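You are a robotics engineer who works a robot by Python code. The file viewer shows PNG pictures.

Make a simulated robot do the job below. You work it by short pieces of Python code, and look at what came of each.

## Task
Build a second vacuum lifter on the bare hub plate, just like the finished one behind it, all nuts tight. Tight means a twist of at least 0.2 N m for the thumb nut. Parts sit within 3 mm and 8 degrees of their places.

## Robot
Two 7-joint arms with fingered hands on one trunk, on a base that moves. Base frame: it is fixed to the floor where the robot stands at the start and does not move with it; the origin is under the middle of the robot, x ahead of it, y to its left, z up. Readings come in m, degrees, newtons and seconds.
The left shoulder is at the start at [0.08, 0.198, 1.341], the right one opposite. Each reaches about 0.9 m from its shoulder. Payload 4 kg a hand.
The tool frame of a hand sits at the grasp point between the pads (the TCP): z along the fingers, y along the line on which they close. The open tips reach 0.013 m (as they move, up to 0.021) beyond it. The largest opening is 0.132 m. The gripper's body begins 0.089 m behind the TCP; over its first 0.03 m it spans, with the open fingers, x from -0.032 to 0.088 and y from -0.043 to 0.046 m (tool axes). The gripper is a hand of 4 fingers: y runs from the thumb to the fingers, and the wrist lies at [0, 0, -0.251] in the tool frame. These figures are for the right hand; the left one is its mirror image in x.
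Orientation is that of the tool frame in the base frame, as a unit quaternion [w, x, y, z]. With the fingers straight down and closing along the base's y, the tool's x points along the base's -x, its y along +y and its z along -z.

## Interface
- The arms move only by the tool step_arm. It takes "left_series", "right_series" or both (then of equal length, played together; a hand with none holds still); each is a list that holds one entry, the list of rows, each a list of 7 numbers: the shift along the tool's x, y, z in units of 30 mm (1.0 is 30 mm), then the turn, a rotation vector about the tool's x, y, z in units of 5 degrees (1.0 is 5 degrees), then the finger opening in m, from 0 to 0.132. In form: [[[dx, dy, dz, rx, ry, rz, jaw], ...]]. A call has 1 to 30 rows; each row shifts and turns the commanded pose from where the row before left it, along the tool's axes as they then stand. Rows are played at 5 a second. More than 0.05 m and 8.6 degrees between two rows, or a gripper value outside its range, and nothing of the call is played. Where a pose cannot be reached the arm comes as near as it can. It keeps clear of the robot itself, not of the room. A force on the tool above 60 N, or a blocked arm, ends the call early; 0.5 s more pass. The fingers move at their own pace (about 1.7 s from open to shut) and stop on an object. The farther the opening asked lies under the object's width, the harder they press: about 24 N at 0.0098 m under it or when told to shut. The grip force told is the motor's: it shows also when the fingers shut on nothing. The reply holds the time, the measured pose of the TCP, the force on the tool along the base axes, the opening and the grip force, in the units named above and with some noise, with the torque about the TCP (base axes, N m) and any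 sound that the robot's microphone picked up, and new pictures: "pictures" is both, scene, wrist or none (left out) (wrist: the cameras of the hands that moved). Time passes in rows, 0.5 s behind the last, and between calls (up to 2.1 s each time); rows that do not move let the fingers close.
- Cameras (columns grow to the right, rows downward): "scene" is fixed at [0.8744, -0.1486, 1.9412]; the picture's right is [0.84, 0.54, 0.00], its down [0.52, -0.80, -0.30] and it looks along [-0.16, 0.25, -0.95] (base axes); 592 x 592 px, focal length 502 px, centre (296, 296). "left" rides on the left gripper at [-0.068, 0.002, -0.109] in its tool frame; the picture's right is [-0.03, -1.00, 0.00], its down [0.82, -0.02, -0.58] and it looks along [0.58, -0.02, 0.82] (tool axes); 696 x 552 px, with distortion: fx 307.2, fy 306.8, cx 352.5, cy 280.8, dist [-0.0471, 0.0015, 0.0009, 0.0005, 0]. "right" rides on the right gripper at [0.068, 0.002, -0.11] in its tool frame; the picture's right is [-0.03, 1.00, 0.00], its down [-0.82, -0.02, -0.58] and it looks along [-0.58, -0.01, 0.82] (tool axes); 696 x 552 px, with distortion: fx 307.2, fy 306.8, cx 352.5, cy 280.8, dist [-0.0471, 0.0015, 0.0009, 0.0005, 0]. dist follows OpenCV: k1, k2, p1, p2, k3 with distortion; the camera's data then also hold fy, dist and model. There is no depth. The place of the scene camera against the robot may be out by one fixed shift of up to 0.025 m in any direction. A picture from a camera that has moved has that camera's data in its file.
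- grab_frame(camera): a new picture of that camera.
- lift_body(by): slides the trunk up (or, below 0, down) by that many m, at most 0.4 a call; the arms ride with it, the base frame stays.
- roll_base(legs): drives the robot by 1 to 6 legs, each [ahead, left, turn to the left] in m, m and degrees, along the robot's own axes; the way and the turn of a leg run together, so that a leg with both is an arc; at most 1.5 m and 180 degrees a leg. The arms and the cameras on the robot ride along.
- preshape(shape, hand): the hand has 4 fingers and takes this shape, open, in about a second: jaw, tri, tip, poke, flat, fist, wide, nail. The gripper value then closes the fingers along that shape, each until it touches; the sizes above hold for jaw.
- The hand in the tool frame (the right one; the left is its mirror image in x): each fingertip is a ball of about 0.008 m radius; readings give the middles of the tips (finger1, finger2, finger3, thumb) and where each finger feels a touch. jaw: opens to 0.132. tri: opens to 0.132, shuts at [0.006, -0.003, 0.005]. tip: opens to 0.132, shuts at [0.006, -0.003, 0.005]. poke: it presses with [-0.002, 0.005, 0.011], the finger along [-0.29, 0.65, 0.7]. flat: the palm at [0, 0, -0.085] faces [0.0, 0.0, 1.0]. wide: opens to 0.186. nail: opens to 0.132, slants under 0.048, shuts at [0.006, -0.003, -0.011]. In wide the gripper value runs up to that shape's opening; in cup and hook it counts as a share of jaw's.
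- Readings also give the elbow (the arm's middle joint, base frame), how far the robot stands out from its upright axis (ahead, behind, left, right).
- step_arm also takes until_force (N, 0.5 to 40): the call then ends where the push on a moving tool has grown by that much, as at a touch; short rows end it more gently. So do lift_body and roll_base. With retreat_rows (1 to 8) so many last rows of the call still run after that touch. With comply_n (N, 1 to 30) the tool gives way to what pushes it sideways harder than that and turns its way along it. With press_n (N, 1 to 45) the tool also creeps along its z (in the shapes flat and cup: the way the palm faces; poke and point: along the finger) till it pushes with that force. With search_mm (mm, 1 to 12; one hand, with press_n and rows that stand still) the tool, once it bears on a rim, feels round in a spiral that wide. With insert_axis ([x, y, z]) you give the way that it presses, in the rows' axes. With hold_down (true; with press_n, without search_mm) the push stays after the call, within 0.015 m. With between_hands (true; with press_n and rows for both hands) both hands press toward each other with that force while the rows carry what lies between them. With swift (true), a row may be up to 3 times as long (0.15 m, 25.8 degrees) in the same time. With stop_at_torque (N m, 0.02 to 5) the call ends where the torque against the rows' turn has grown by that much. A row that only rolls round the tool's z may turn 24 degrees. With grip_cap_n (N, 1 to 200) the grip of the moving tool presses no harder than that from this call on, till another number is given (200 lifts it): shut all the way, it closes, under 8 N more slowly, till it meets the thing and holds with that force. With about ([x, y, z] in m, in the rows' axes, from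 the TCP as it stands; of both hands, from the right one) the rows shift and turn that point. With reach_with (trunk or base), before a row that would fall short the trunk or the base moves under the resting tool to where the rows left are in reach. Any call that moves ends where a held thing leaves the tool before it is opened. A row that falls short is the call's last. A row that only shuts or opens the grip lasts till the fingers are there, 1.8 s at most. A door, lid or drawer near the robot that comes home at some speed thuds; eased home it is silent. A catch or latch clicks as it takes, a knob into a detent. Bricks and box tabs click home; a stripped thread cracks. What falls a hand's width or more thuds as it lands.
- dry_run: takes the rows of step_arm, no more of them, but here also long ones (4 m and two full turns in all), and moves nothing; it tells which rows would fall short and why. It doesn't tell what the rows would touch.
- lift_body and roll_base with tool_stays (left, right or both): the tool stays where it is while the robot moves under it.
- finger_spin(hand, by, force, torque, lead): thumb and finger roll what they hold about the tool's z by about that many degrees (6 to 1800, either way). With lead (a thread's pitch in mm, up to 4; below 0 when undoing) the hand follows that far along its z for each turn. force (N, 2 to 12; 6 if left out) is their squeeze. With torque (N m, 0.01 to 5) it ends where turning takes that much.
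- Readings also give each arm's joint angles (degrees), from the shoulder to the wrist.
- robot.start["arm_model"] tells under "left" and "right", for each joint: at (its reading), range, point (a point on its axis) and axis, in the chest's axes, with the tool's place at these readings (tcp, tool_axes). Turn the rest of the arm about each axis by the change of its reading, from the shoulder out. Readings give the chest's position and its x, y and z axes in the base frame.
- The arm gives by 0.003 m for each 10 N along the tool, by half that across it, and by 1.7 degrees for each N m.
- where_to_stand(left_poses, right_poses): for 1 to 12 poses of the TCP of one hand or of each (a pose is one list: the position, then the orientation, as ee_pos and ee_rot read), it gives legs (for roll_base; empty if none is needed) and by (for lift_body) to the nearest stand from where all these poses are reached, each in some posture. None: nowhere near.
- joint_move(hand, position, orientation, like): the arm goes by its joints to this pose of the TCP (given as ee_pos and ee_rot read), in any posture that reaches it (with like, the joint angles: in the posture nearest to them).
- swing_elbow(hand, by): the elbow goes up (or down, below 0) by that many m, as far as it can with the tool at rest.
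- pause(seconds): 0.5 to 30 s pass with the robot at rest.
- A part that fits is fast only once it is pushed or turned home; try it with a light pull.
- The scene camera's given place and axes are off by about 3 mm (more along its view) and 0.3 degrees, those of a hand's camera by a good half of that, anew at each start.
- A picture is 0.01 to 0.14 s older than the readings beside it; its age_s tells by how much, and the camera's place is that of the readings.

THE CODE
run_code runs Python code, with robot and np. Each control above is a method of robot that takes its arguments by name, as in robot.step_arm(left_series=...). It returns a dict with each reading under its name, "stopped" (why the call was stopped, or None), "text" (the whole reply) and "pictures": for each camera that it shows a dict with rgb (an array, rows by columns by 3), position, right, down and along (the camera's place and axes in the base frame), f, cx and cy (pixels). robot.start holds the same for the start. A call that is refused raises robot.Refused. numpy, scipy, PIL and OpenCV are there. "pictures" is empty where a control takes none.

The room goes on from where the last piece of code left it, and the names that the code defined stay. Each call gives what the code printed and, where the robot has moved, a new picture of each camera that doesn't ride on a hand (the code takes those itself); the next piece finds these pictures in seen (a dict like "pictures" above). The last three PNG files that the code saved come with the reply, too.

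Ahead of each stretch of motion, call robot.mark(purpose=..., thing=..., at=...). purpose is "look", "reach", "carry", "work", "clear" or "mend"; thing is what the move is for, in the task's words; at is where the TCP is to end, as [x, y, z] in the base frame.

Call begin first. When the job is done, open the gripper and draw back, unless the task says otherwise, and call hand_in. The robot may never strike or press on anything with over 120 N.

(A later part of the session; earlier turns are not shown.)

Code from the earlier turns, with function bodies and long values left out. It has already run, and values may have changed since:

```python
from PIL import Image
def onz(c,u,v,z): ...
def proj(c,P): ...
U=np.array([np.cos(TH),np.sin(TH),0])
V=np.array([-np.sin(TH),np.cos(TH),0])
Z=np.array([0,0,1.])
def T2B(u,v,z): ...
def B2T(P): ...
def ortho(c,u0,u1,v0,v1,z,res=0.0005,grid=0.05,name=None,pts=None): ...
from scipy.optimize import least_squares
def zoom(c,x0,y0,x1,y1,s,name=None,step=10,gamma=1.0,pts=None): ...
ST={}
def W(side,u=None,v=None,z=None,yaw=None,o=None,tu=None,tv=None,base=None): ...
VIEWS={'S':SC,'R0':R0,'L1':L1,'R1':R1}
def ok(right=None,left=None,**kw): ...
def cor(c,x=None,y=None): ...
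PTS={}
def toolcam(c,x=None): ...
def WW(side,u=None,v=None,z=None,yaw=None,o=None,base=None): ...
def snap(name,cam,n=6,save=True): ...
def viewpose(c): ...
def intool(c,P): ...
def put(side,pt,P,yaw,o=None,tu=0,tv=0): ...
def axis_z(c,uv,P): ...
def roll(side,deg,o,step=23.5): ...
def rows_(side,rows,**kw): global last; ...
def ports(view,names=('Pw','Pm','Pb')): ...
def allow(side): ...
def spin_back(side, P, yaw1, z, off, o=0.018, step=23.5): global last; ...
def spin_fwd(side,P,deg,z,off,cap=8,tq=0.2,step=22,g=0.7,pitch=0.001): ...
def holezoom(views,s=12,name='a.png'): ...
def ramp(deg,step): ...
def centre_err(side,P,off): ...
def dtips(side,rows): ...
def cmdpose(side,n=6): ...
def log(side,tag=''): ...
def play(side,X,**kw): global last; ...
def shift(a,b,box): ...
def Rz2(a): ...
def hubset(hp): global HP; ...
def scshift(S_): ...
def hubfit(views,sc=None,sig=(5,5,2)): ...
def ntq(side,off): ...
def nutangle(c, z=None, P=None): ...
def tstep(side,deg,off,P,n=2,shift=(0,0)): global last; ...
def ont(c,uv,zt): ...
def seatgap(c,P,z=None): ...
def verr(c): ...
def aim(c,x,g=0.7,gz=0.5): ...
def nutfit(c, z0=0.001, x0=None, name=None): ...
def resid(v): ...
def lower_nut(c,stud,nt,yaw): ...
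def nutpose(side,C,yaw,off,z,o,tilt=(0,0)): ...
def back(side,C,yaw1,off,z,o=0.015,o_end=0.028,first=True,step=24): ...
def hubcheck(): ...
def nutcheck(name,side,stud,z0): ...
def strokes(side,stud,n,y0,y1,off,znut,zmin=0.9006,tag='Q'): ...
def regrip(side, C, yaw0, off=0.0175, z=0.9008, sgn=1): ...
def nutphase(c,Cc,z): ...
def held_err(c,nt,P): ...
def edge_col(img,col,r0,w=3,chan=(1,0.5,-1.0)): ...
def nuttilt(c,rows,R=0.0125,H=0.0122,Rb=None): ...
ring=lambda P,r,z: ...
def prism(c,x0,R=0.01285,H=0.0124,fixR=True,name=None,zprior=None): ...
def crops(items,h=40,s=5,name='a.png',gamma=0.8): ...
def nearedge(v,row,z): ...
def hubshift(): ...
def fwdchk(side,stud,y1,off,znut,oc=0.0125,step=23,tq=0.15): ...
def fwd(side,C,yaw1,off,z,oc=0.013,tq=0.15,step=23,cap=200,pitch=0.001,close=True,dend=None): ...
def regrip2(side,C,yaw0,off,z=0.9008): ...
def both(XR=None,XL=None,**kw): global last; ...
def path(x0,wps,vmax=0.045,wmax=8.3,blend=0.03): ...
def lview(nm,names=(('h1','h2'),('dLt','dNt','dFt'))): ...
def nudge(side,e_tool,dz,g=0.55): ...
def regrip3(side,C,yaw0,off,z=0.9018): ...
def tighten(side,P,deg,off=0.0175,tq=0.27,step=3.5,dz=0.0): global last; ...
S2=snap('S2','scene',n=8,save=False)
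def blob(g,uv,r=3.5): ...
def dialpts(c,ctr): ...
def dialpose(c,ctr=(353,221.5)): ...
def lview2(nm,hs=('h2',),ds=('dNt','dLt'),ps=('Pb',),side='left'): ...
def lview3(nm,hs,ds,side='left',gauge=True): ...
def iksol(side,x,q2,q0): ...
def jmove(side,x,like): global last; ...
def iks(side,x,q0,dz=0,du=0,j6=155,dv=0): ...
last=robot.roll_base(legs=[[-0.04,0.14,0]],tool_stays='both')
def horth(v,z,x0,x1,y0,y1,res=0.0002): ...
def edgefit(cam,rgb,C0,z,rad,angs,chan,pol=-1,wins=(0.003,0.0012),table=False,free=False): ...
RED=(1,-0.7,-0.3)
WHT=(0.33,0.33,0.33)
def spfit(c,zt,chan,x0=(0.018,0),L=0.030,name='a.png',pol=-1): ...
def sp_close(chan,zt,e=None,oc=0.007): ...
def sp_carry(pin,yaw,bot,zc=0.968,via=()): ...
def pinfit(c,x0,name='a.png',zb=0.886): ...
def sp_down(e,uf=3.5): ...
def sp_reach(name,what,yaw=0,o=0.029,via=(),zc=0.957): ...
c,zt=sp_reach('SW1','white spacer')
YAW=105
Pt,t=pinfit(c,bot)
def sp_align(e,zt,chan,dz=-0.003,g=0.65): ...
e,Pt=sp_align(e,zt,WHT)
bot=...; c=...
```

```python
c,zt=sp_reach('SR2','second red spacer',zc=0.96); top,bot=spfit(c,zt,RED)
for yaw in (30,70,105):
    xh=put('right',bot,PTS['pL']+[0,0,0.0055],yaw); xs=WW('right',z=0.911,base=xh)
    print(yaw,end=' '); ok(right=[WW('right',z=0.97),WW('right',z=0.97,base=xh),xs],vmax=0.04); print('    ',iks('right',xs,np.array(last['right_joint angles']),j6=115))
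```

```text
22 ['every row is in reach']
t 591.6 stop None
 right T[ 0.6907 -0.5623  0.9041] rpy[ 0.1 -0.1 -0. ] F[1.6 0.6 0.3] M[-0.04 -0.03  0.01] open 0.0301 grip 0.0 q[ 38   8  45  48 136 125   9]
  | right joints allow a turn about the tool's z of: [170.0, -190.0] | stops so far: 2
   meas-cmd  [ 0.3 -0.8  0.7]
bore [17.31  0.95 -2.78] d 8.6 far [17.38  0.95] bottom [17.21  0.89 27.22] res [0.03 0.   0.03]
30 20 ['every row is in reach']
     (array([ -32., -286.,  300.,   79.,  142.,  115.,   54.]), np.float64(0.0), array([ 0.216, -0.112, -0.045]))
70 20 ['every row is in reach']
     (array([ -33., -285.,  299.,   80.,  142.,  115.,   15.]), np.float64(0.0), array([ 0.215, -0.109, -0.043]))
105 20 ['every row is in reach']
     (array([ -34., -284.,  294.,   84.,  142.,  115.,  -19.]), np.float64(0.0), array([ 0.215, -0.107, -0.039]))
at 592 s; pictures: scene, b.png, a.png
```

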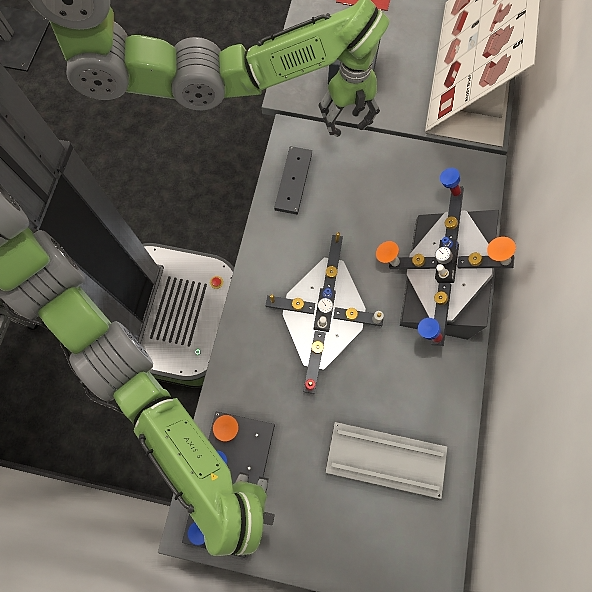

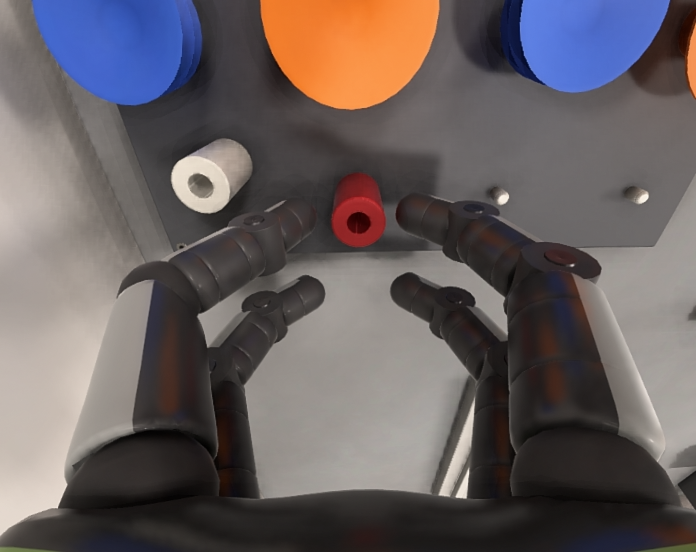

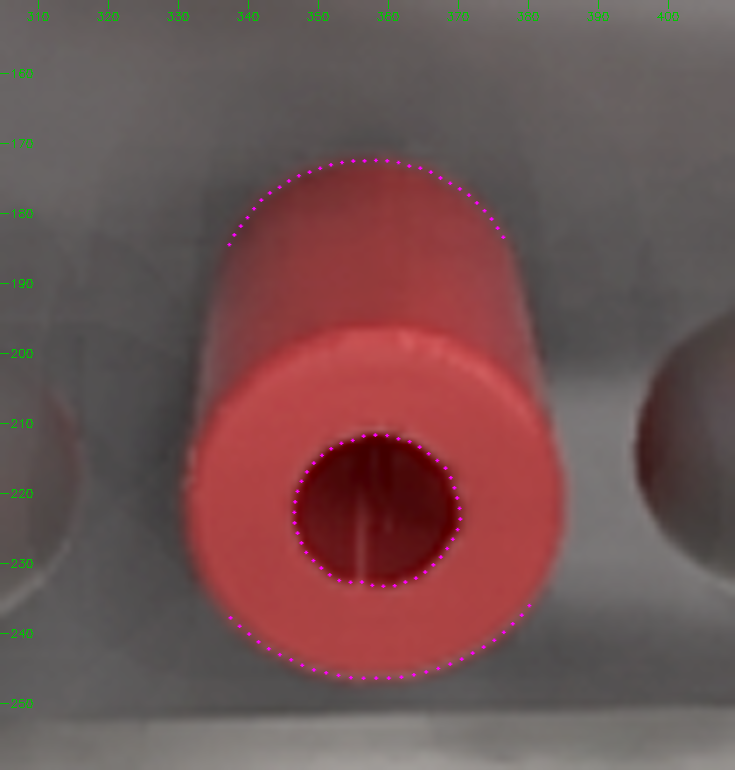

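```python
top,bot=sp_close(RED,zt,e=np.array([-0.0004,0.0006,0]))
YAW=45
if abs(top[0]-0.018)<0.0025 and last['right_grasp_force']>5:
    robot.mark(purpose='carry',thing='red spacer onto the left arm pin',at=T2B(*put('right',bot,[*PTS['pL'][:2],0.886],YAW)[:3]).tolist())
    c=sp_carry('pL',YAW,bot,zc=0.978); top,bot=spfit(c,zt,RED,name='c.png')
    Pt,t=pinfit(c,bot); e=t-bot; print('pin - spacer',(e*1000).round(2),PTS['pL'])
```

```text
t 593.2 stop None
 right T[ 0.6899 -0.5615  0.9044] rpy[ 0.1 -0.1 -0. ] F[-0.2 -0.8  0.5] M[ 0.02 -0.01 -0.01] open 0.0130 grip 15.9 q[ 37   8  45  48 136 125   9]
  | right joints allow a turn about the tool's z of: [170.0, -190.0] | stops so far: 2
[[0.0182, 0.0099, 0.0045], None, None, [0.0194, -0.0094, 0.0062]]
bore [17.9   0.72 -2.78] d 8.7 far [17.88  0.67] bottom [17.63  0.27 27.22] res [0.04 0.02 0.03]
24 ['every row is in reach']
t 599.1 stop None
 right T[0.7633 0.0252 0.9564] rpy[ 0.2  0.  45. ] F[-0.3  0.2  0. ] M[0.04 0.02 0.  ] open 0.0117 grip 11.9 q[-32  28  32  43 134 129  32]
  | right joints allow a turn about the tool's z of: [140.0, -210.0] | stops so far: 2
   meas-cmd  [ 1.4 -0.3 -0.8]
bore [17.92  0.46 -2.78] d 8.7 far [18.04  0.44] bottom [17.6   0.36 27.22] res [0.03 0.03 0.03]
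pin foot [0.7503 0.0126 0.886 ] res 0.10 top in tool [18.1  -0.09 31.94]
pin - spacer [ 0.5  -0.45  4.71] [0.74906555 0.01345909 0.9245    ]
at 599 s; pictures: scene, b.png, c.png, a.png
```

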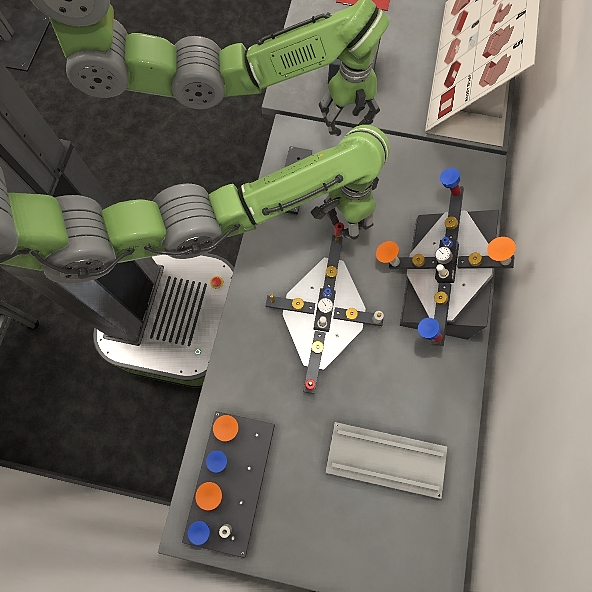

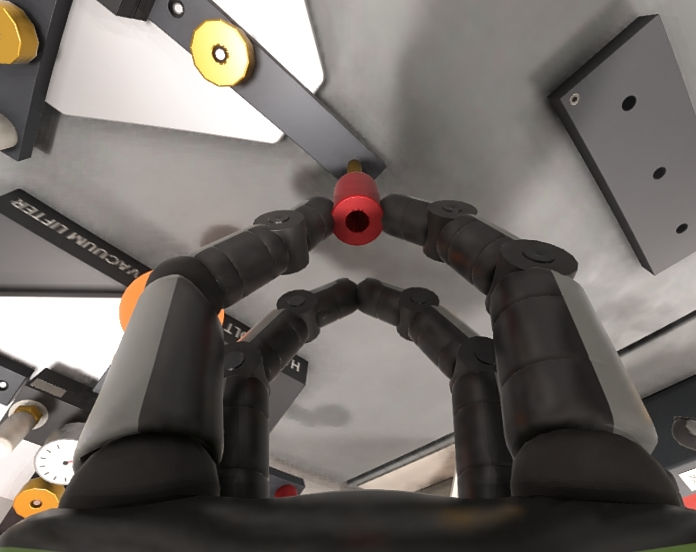

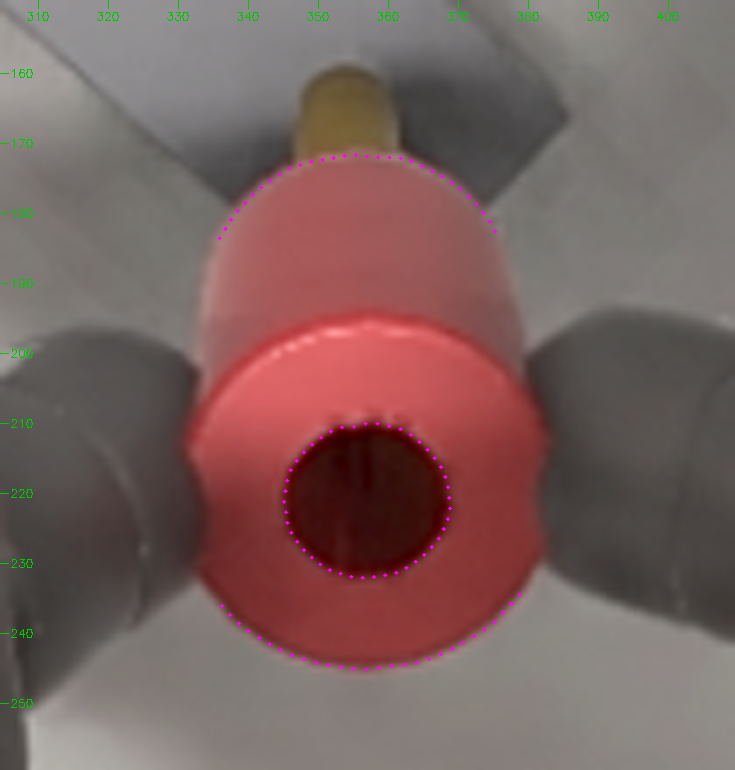

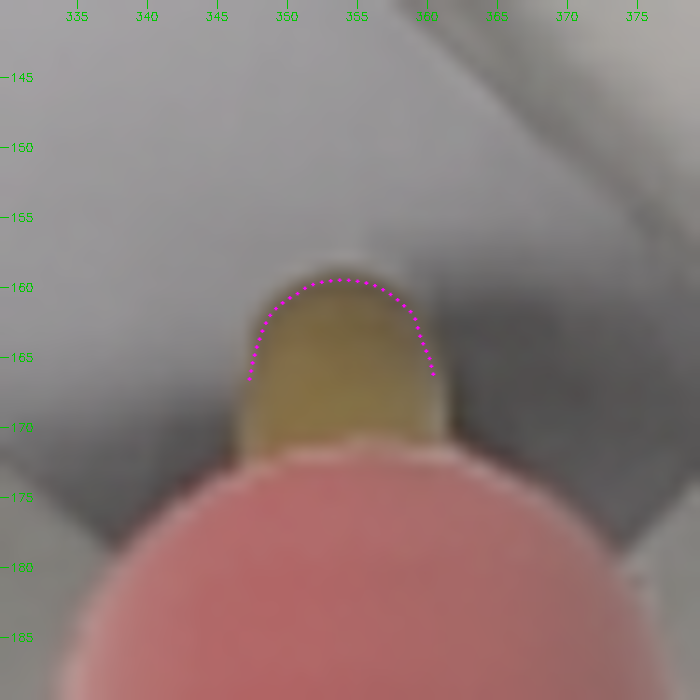

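```python
PTS['pL']=Pt; c=sp_down(e); top,bot=spfit(c,zt,RED)
```

```text
t 603.1 stop stopped in row 16 (right hand): the force on the tool changed by as much as was asked; the commanded pose now lies on the row's line, as far along as the tool got
 right T[0.7625 0.0252 0.9136] rpy[ 0.1  0.1 45. ] F[3.4 1.7 0.3] M[-0.03 -0.02 -0.01] open 0.0117 grip 11.4 q[-32  29  25  43 139 120  37]
  | right joints allow a turn about the tool's z of: [140.0, -220.0] | stops so far: 2 | stopped in row 16 (right hand): the force on the tool changed by as much as was asked; the commanded pose now lies on the row's line, as far along as the tool got
[[0.0179, 0.0098, 0.0047], None, None, [0.0192, -0.009, 0.0048]]
tcp [0.7629 0.0252 0.9132]
bore [16.79  0.15 -2.78] d 10.7 far [17.94  0.26] bottom [17.58  0.32 27.22] res [0.23 0.06 0.03]
at 603 s; pictures: scene, b.png, a.png
```

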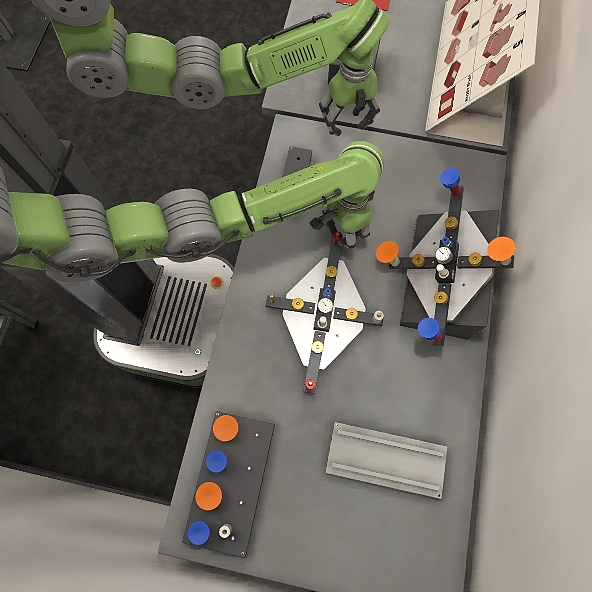

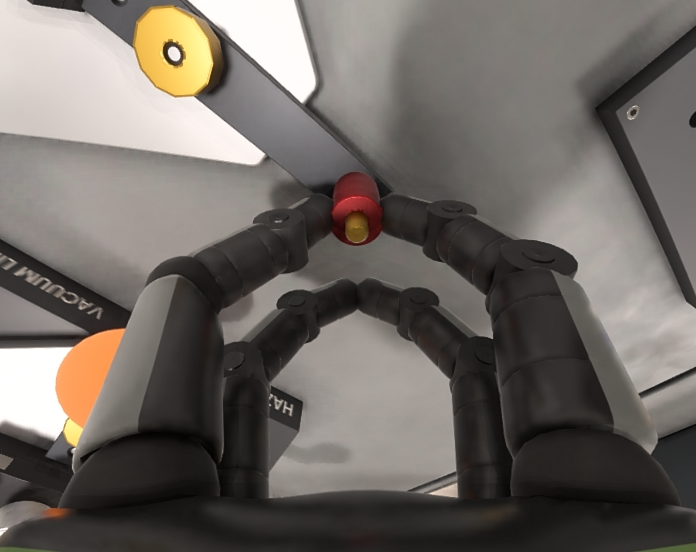

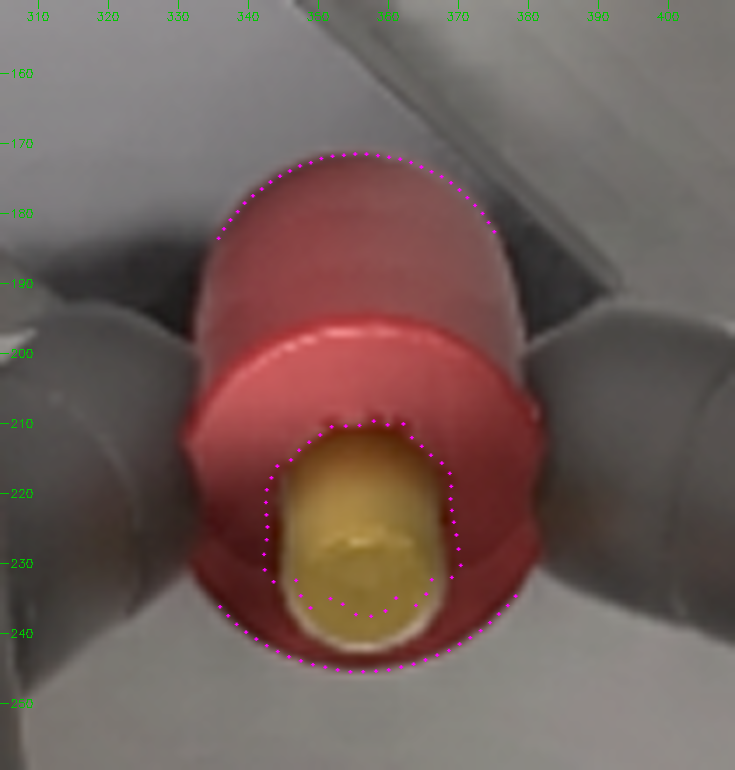

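```python
TV=[v for v in VIEWS if v.startswith('T')]; print([(v,B2T(viewpose(VIEWS[v])[0]).round(3).tolist()) for v in TV])
v=[v for v in TV if abs(B2T(viewpose(VIEWS[v])[0])[1]+0.562)<0.005][0]; print(v)
ortho(cor(VIEWS[v]),0.55,0.80,-0.78,-0.50,0.8637,res=0.0004,grid=0.02,name='a.png')
ortho(cor(S2),0.5,1.15,-0.85,-0.40,0.8637,res=0.0008,grid=0.05,name='b.png')
```

```text
[('T1', [0.689, -0.449, 0.955]), ('T2', [0.69, -0.446, 0.974]), ('T3', [0.691, -0.448, 0.902]), ('T136', [0.691, -0.447, 0.903]), ('T137', [0.776, -0.316, 0.956]), ('T138', [0.777, -0.316, 0.912]), ('T139', [0.684, -0.511, 0.904]), ('T140', [0.684, -0.511, 0.904]), ('T141', [0.864, -0.128, 0.957]), ('T142', [0.864, -0.131, 0.954]), ('T143', [0.864, -0.131, 0.912]), ('T144', [0.69, -0.562, 0.904]), ('T145', [0.69, -0.562, 0.903]), ('T146', [0.763, 0.025, 0.956]), ('T147', [0.763, 0.025, 0.913])]
T144
at 603 s; pictures: a.png, b.png
```

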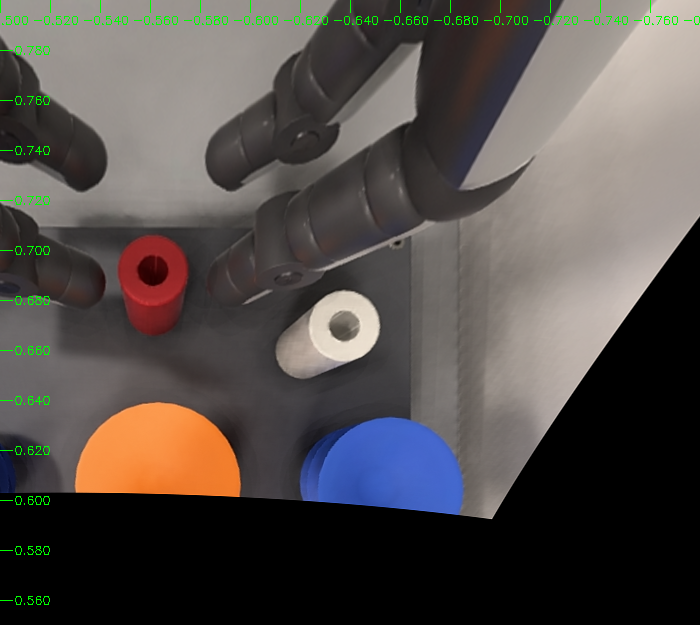

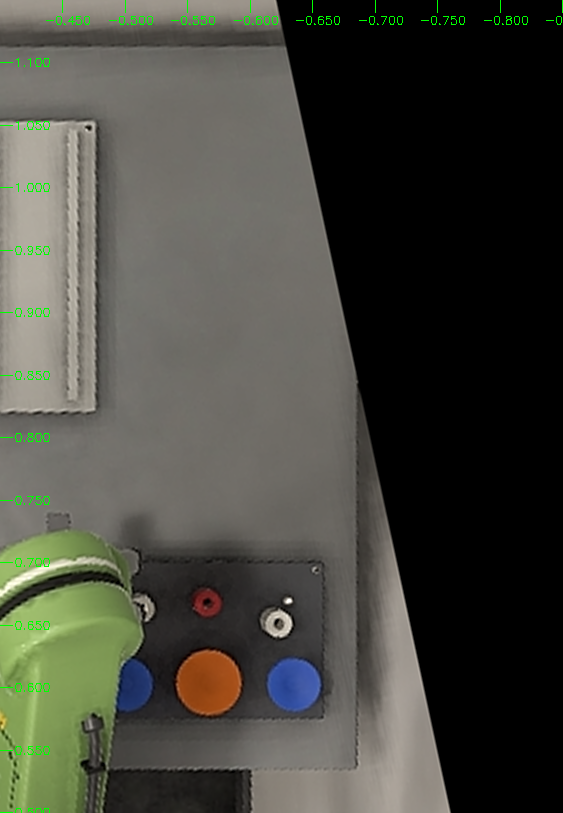

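```python
c,zt=sp_reach('SW2','second white spacer',zc=0.965); top,bot=spfit(c,zt,WHT)
```

```text
26 ['every row is in reach']
t 610.2 stop None
 right T[ 0.6737 -0.6168  0.903 ] rpy[-0.1  0.   0.1] F[ 0.9 -0.5 -0.9] M[-0.02 -0.05 -0.01] open 0.0283 grip 0.1 q[ 43  16  35  48 138 122   5]
  | right joints allow a turn about the tool's z of: [170.0, -180.0] | stops so far: 2
   meas-cmd  [ 0.3 -0.3 -0.2]
bore [18.08  0.98 -3.69] d 8.7 far [18.14  1.  ] bottom [17.94  1.   26.31] res [0.03 0.03 0.03]
at 610 s; pictures: scene, b.png, a.png
```

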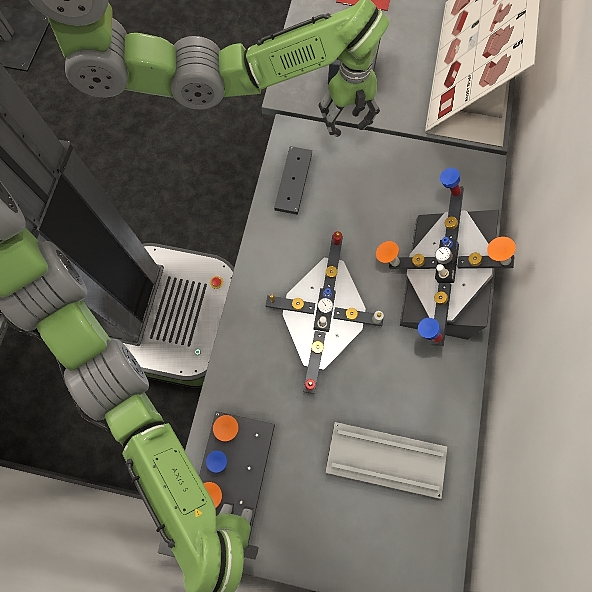

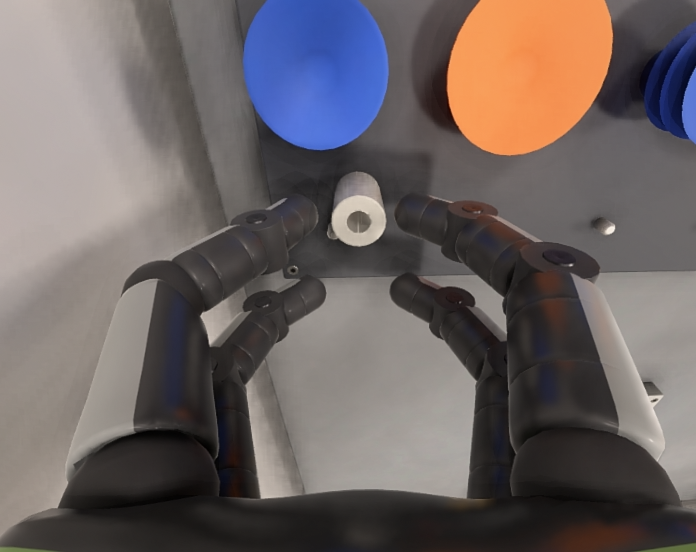

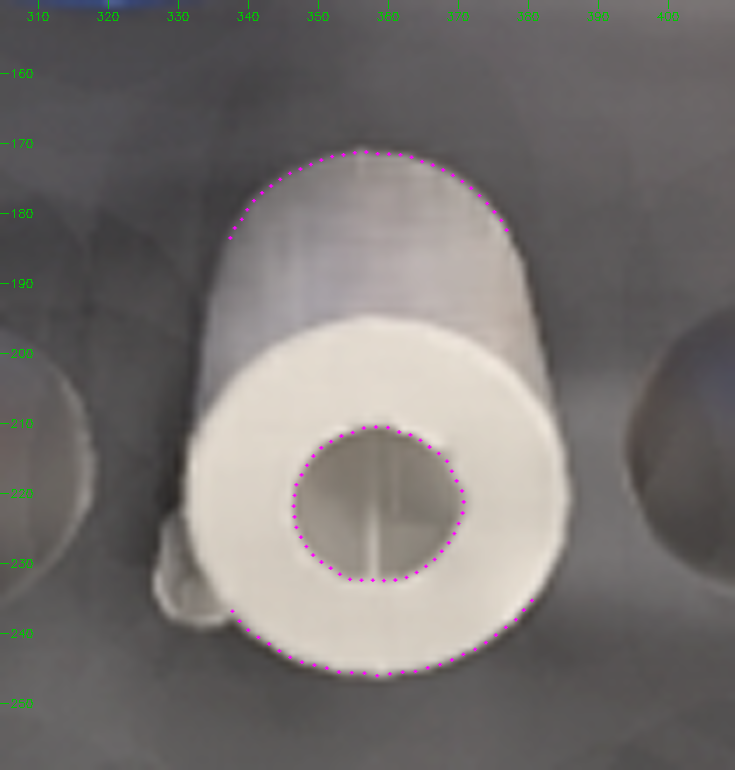

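```python
top,bot=sp_close(WHT,zt,e=np.array([0.0,0.0007,0]))
YAW=0
if abs(top[0]-0.018)<0.0025 and last['right_grasp_force']>5:
    robot.mark(purpose='carry',thing='white spacer onto the near arm pin',at=T2B(*put('right',bot,[*PTS['pN'][:2],0.886],YAW)[:3]).tolist())
    c=sp_carry('pN',YAW,bot,zc=0.968,via=[WW('right',0.71,-0.36,0.968,0)]); top,bot=spfit(c,zt,WHT,name='c.png')
    Pt,t=pinfit(c,bot); e=t-bot; print('pin - spacer',(e*1000).round(2),PTS['pN'])
```

```text
t 611.7 stop None
 right T[ 0.675  -0.6157  0.9023] rpy[-0.1  0.   0.1] F[-0.4 -0.1  0.3] M[ 0.02 -0.04 -0.01] open 0.0133 grip 16.2 q[ 43  16  35  48 138 122   5]
  | right joints allow a turn about the tool's z of: [170.0, -180.0] | stops so far: 2
[[0.0201, 0.0109, 0.0052], None, None, [0.0176, -0.0088, 0.0046]]
bore [17.76  1.18 -3.69] d 8.9 far [17.48  1.25] bottom [18.05  1.48 26.31] res [0.04 0.03 0.04]
20 ['every row is in reach']
t 616.9 stop None
 right T[ 0.6586 -0.1578  0.9573] rpy[-0.1  0.   0.1] F[0.2 0.2 0. ] M[-0.01  0.    0.01] open 0.0133 grip 16.7 q[-17 -17  54  76 118 150  45]
  | right joints allow a turn about the tool's z of: [130.0, -230.0] | stops so far: 2
   meas-cmd  [-0.2 -0.1  0.5]
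bore [17.52  1.15 -3.69] d 8.9 far [17.95  1.23] bottom [17.92  1.37 26.31] res [0.03 0.29 0.04]
pin foot [ 0.6407 -0.1569  0.886 ] res 0.10 top in tool [17.65  0.76 32.28]
pin - spacer [-0.27 -0.61  5.97] [ 0.64051263 -0.15609773  0.9245    ]
at 617 s; pictures: scene, b.png, c.png, a.png
```

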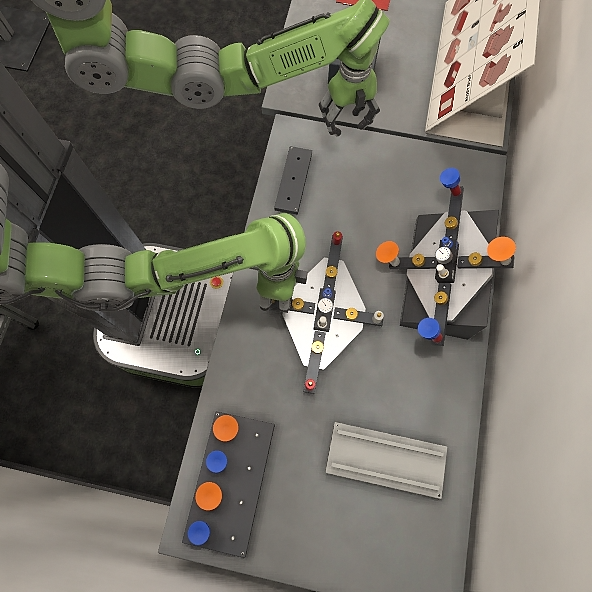

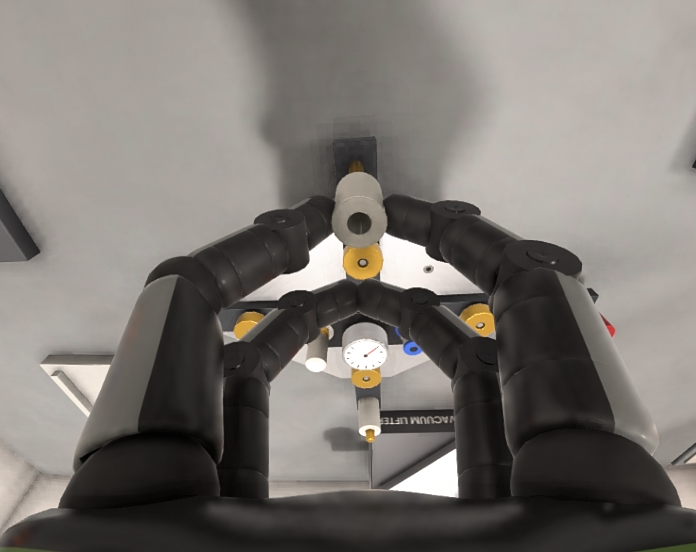

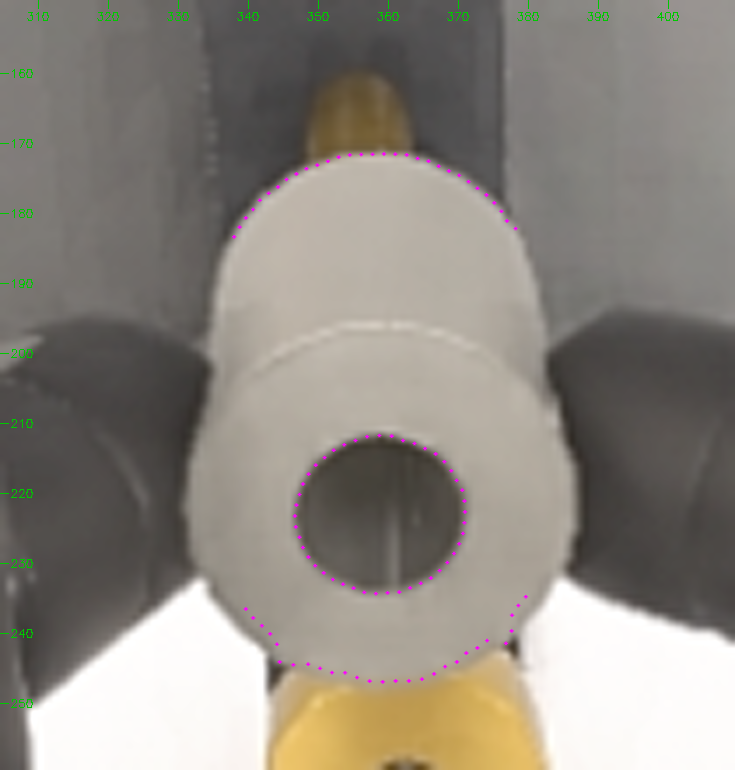

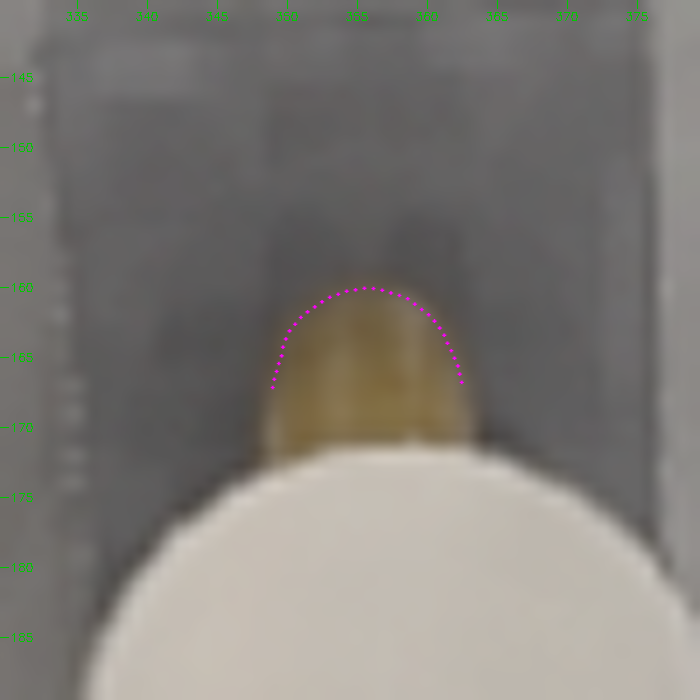

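```python
PTS['pN']=Pt; c=sp_down(e); top,bot=spfit(c,zt,WHT)
zoom(VIEWS['T143'],250,350,380,510,6,'c.png',gamma=0.9)
```

```text
t 620.5 stop stopped in row 16 (right hand): the force on the tool changed by as much as was asked; the commanded pose now lies on the row's line, as far along as the tool got
 right T[ 0.6605 -0.158   0.9154] rpy[-0.1  0.  -0. ] F[ 0.2  2.1 -0.8] M[ 0.01 -0.03 -0.03] open 0.0139 grip 16.6 q[-17 -14  44  79 126 141  53]
  | right joints allow a turn about the tool's z of: [130.0, -240.0] | stops so far: 2 | stopped in row 16 (right hand): the force on the tool changed by as much as was asked; the commanded pose now lies on the row's line, as far along as the tool got
[[0.0187, 0.0111, 0.0052], None, None, [0.0182, -0.0087, 0.0043]]
tcp [ 0.6604 -0.1581  0.9158]
bore [17.13  1.71 -3.69] d 9.3 far [17.11  1.6 ] bottom [17.81  1.55 26.31] res [0.12 0.03 0.03]
at 621 s; pictures: scene, b.png, a.png, c.png
```

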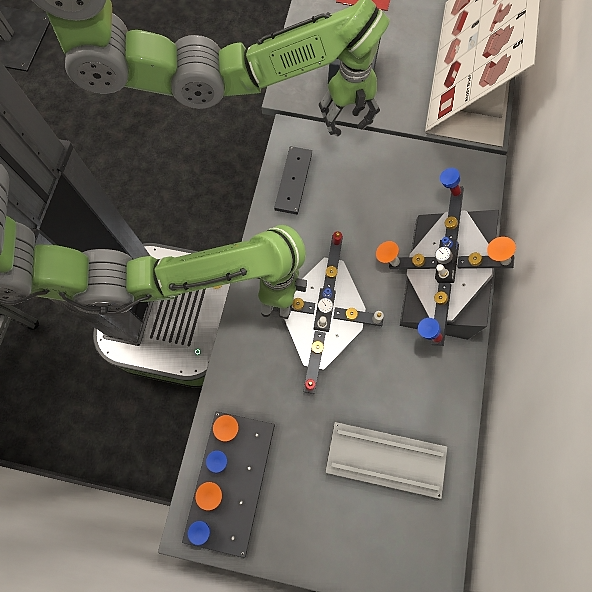

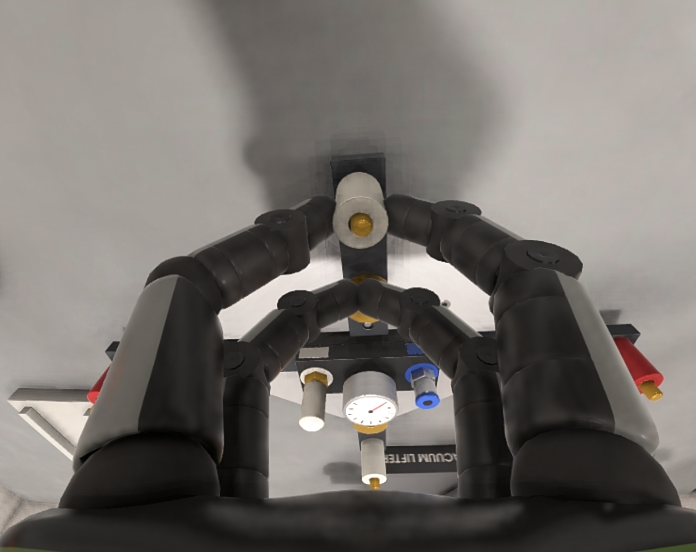

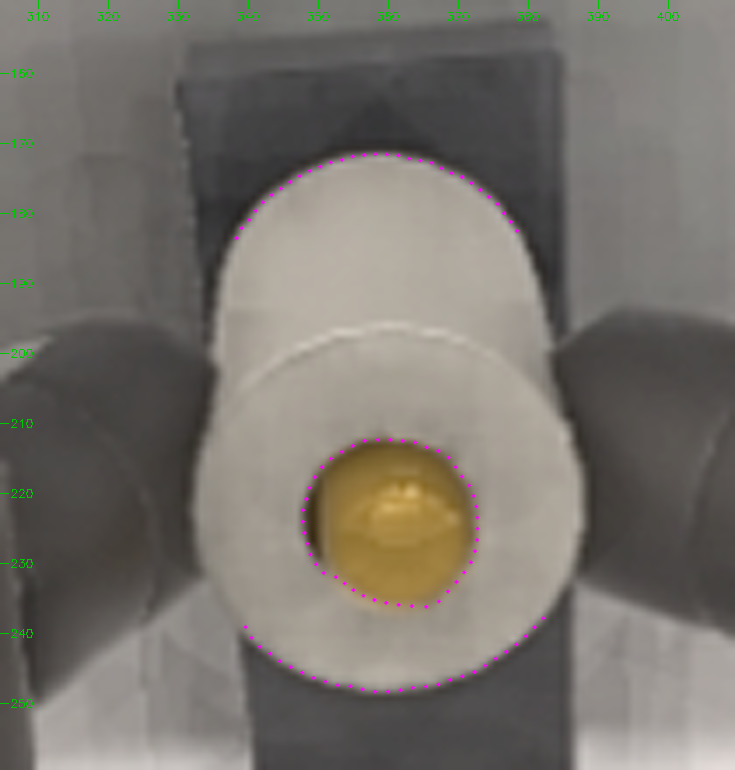

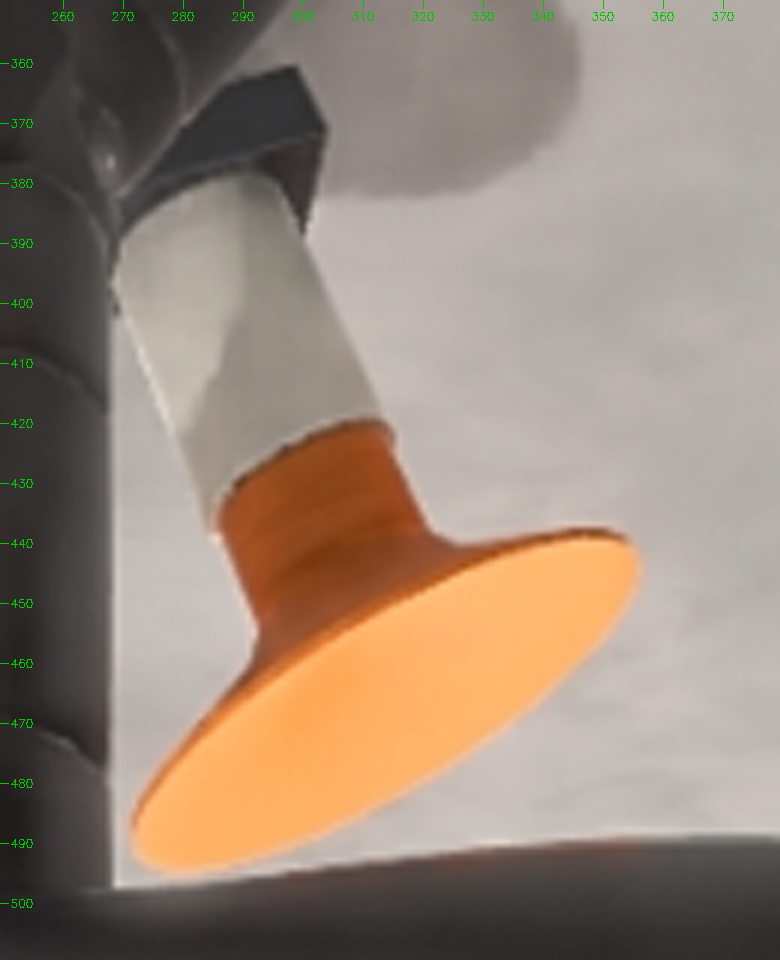

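```python
x=W('right',v=ST['right'][1]+0.0006,z=ST['right'][2]-0.0015)
r=play('right',[x,W('right',z=x[2]-0.0015,base=x),W('right',z=x[2]-0.003,base=x)],until_force=4.0)
c=snap('T%d'%len(VIEWS),'right',n=4,save=False); print('tcp',B2T(viewpose(c)[0]).round(4)); spfit(c,zt,WHT)
ORG=(1,0,-1); BLU=(-1,0,1)
TV=[v for v in VIEWS if v.startswith('T') and B2T(viewpose(VIEWS[v])[0])[1]<-0.43]; print(TV)
def rimpts(v,C0,z,rad,chan):
    cc=cor(VIEWS[v]); ang=np.arange(0,360,5.); Q=np.c_[C0[0]+rad*np.cos(np.radians(ang)),C0[1]+rad*np.sin(np.radians(ang)),np.full(len(ang),z)]
    uv=proj(cc,Q@np.array([U,V,Z])); cam=B2T(cc['position']); d=cam[:2]-C0[:2]; a0=np.degrees(np.arctan2(d[1],d[0]))
    okk=(uv[:,0]>8)&(uv[:,0]<688)&(uv[:,1]>8)&((np.cos(np.radians(ang-a0))<0.1)|(np.linalg.norm(d)<0.03))
    if okk.sum()<12: return None
    return edgefit(cc,VIEWS[v]['rgb'],C0,z,rad,ang[okk],chan,-1,wins=(0.004,0.002),table=True,free=True)[3]
for nm,C0,z,rad,ch in (('O1',(0.607,-0.434),0.900,0.025,ORG),('B2',(0.607,-0.498),0.908,0.0205,BLU),('O3',(0.607,-0.562),0.900,0.025,ORG),('B4',(0.607,-0.626),0.908,0.0205,BLU)):
    E={v:rimpts(v,np.array(C0),z,rad,ch) for v in TV}; E={v:p for v,p in E.items() if p is not None}
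    def f(x): return np.concatenate([[ (np.linalg.norm(B2T(onz(cor(VIEWS[v]),*uv,x[2]))[:2]-x[:2])-x[3])*1000 for uv in p[::2]] for v,p in E.items()])
    s=least_squares(f,np.r_[C0,z,rad],loss='soft_l1',f_scale=0.4,x_scale=1e-3); print(nm,s.x.round(4),'med %.2f'%np.median(abs(s.fun)),list(E)); PTS[nm]=s.x[:3]
```

```text
t 621.5 stop None
 right T[ 0.6586 -0.1573  0.9105] rpy[-0.1  0.1 -0. ] F[1.8 1.8 0. ] M[-0.01  0.03  0.  ] open 0.0139 grip 16.5 q[-17 -14  43  80 126 140  54]
  | right joints allow a turn about the tool's z of: [130.0, -240.0] | stops so far: 2
tcp [ 0.6589 -0.1574  0.9105]
bore [16.8   1.5  -3.69] d 9.6 far [16.92  1.47] bottom [17.65  1.45 26.31] res [0.16 0.03 0.05]
['T1', 'T2', 'T3', 'T136', 'T139', 'T140', 'T144', 'T145', 'T148', 'T149']
O1 [ 0.6102 -0.4345  0.899   0.0253] med 0.22 ['T1', 'T2', 'T3', 'T136', 'T139', 'T140']
B2 [ 0.6101 -0.4987  0.91    0.0198] med 0.18 ['T1', 'T2', 'T3', 'T136', 'T139', 'T140', 'T144', 'T145']
O3 [ 0.6098 -0.5628  0.8991  0.0252] med 0.19 ['T1', 'T2', 'T139', 'T140', 'T144', 'T145', 'T148', 'T149']
B4 [ 0.6096 -0.6267  0.9097  0.0199] med 0.21 ['T144', 'T145', 'T148', 'T149']
at 622 s; pictures: scene, a.png
```

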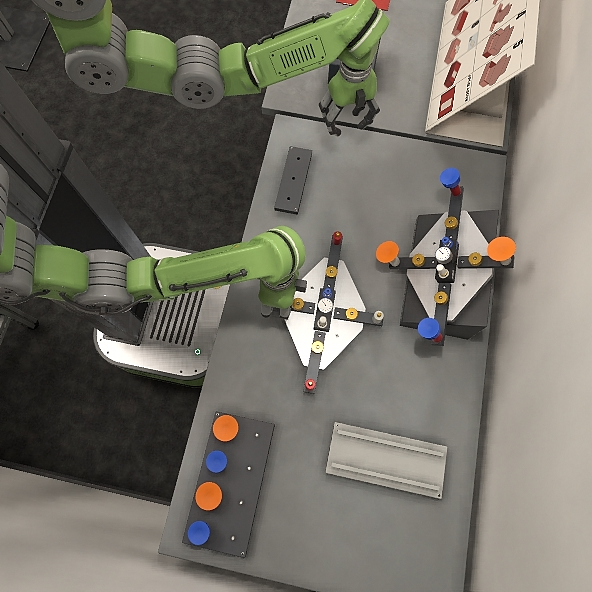

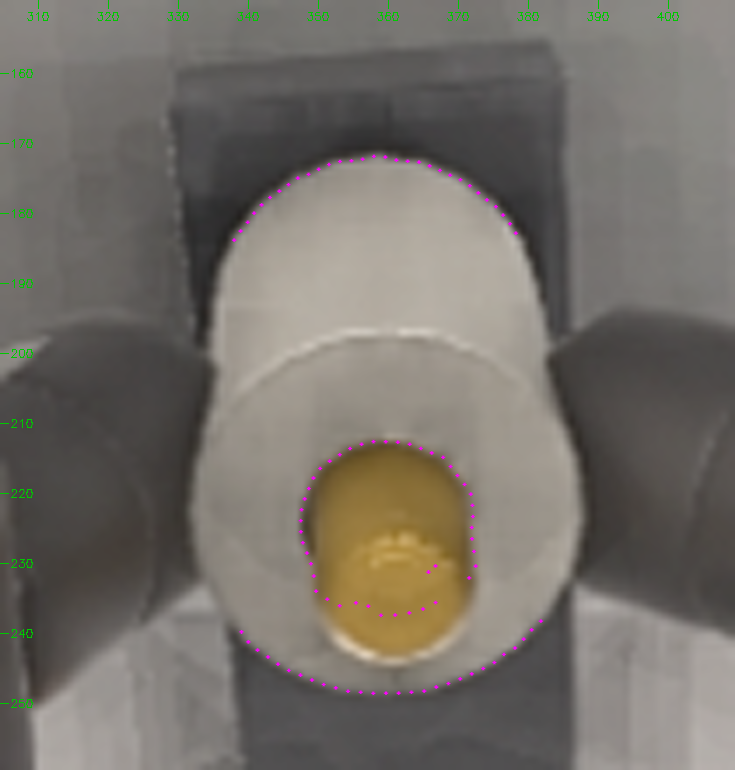

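```python
def cup_reach(name,what,o,dz,via=(),zc=0.958,o0=None,yaw=0):
    S_=PTS[name]; xg=WW('right',S_[0],S_[1],S_[2]+dz+0.0045,yaw,o)
    robot.mark(purpose='reach',thing=what,at=T2B(*xg[:3]).tolist())
    x0=WW('right',o=o if o0 is None else o0); x1=WW('right',z=x0[2]+0.008,base=x0)
    XR=[x0,x0,x1]+path(x1,[WW('right',z=zc,base=x1)]+list(via)+[WW('right',z=min(zc,0.962),base=xg),WW('right',z=xg[2]+0.02,base=xg)],vmax=0.04,blend=0.025)+[WW('right',z=xg[2]+0.009,base=xg),WW('right',z=xg[2]+0.003,base=xg),xg]
    both(XR,None,dry=True); r=both(XR,None); log('right'); c=snap('T%d'%len(VIEWS),'right',n=4,save=False); Image.fromarray(c['rgb']).save('b.png')
    return c,intool(c,S_)[2]
c,zt=cup_reach('B2','blue cup',0.040,-0.004,via=[WW('right',0.67,-0.36,0.958,0,0.04)],o0=0.031); print(zt,(intool(c,PTS['B2'])*1000).round(1))
```

```text
18 ['every row is in reach']
t 626.5 stop None
 right T[ 0.6092 -0.4981  0.9097] rpy[ 0.  0. -0.] F[-0.6 -0.3 -0.9] M[ 0.04 -0.06  0.04] open 0.0406 grip 0.0 q[ 37 -16  51  71 130 134   4]
  | right joints allow a turn about the tool's z of: [180.0, -190.0] | stops so far: 2
   meas-cmd  [-1.  -0.1 -0.7]
-0.00017830282983528385 [-1.   0.1 -0.2]
at 626 s; pictures: scene, b.png
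```

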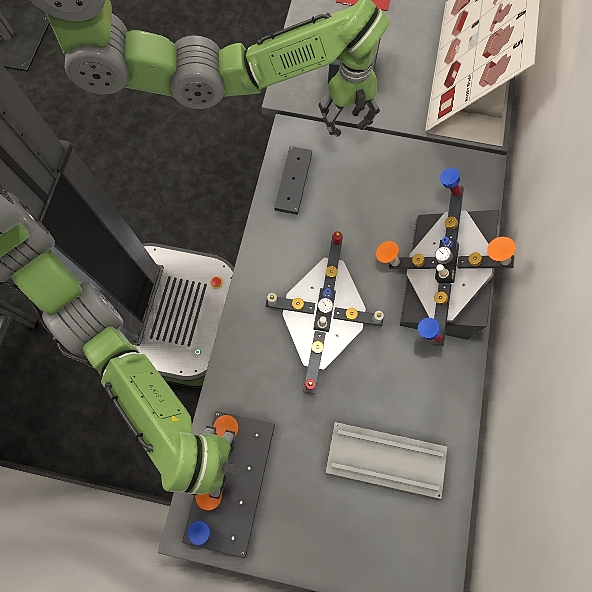

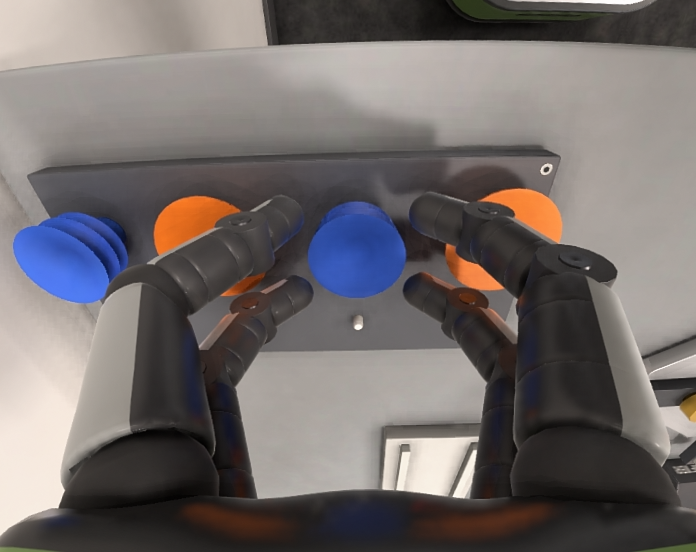

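```python
tc=toolcam(c)
a=edgefit(tc,c['rgb'],(0,0),zt,0.020,np.arange(70,291,4.),BLU,-1,wins=(0.003,0.0012),free=True); print(a[:3])
zoom(c,295,185,420,310,7,'a.png',gamma=0.7,pts=a[3])
zoom(c,0,195,140,315,6,'c.png',gamma=0.7)
```

```text
(array([ 0.00001208,  0.00001549, -0.0001783 ]), np.float64(0.019914063861581007), 0.02888514953732109)
at 626 s; pictures: a.png, c.png
```

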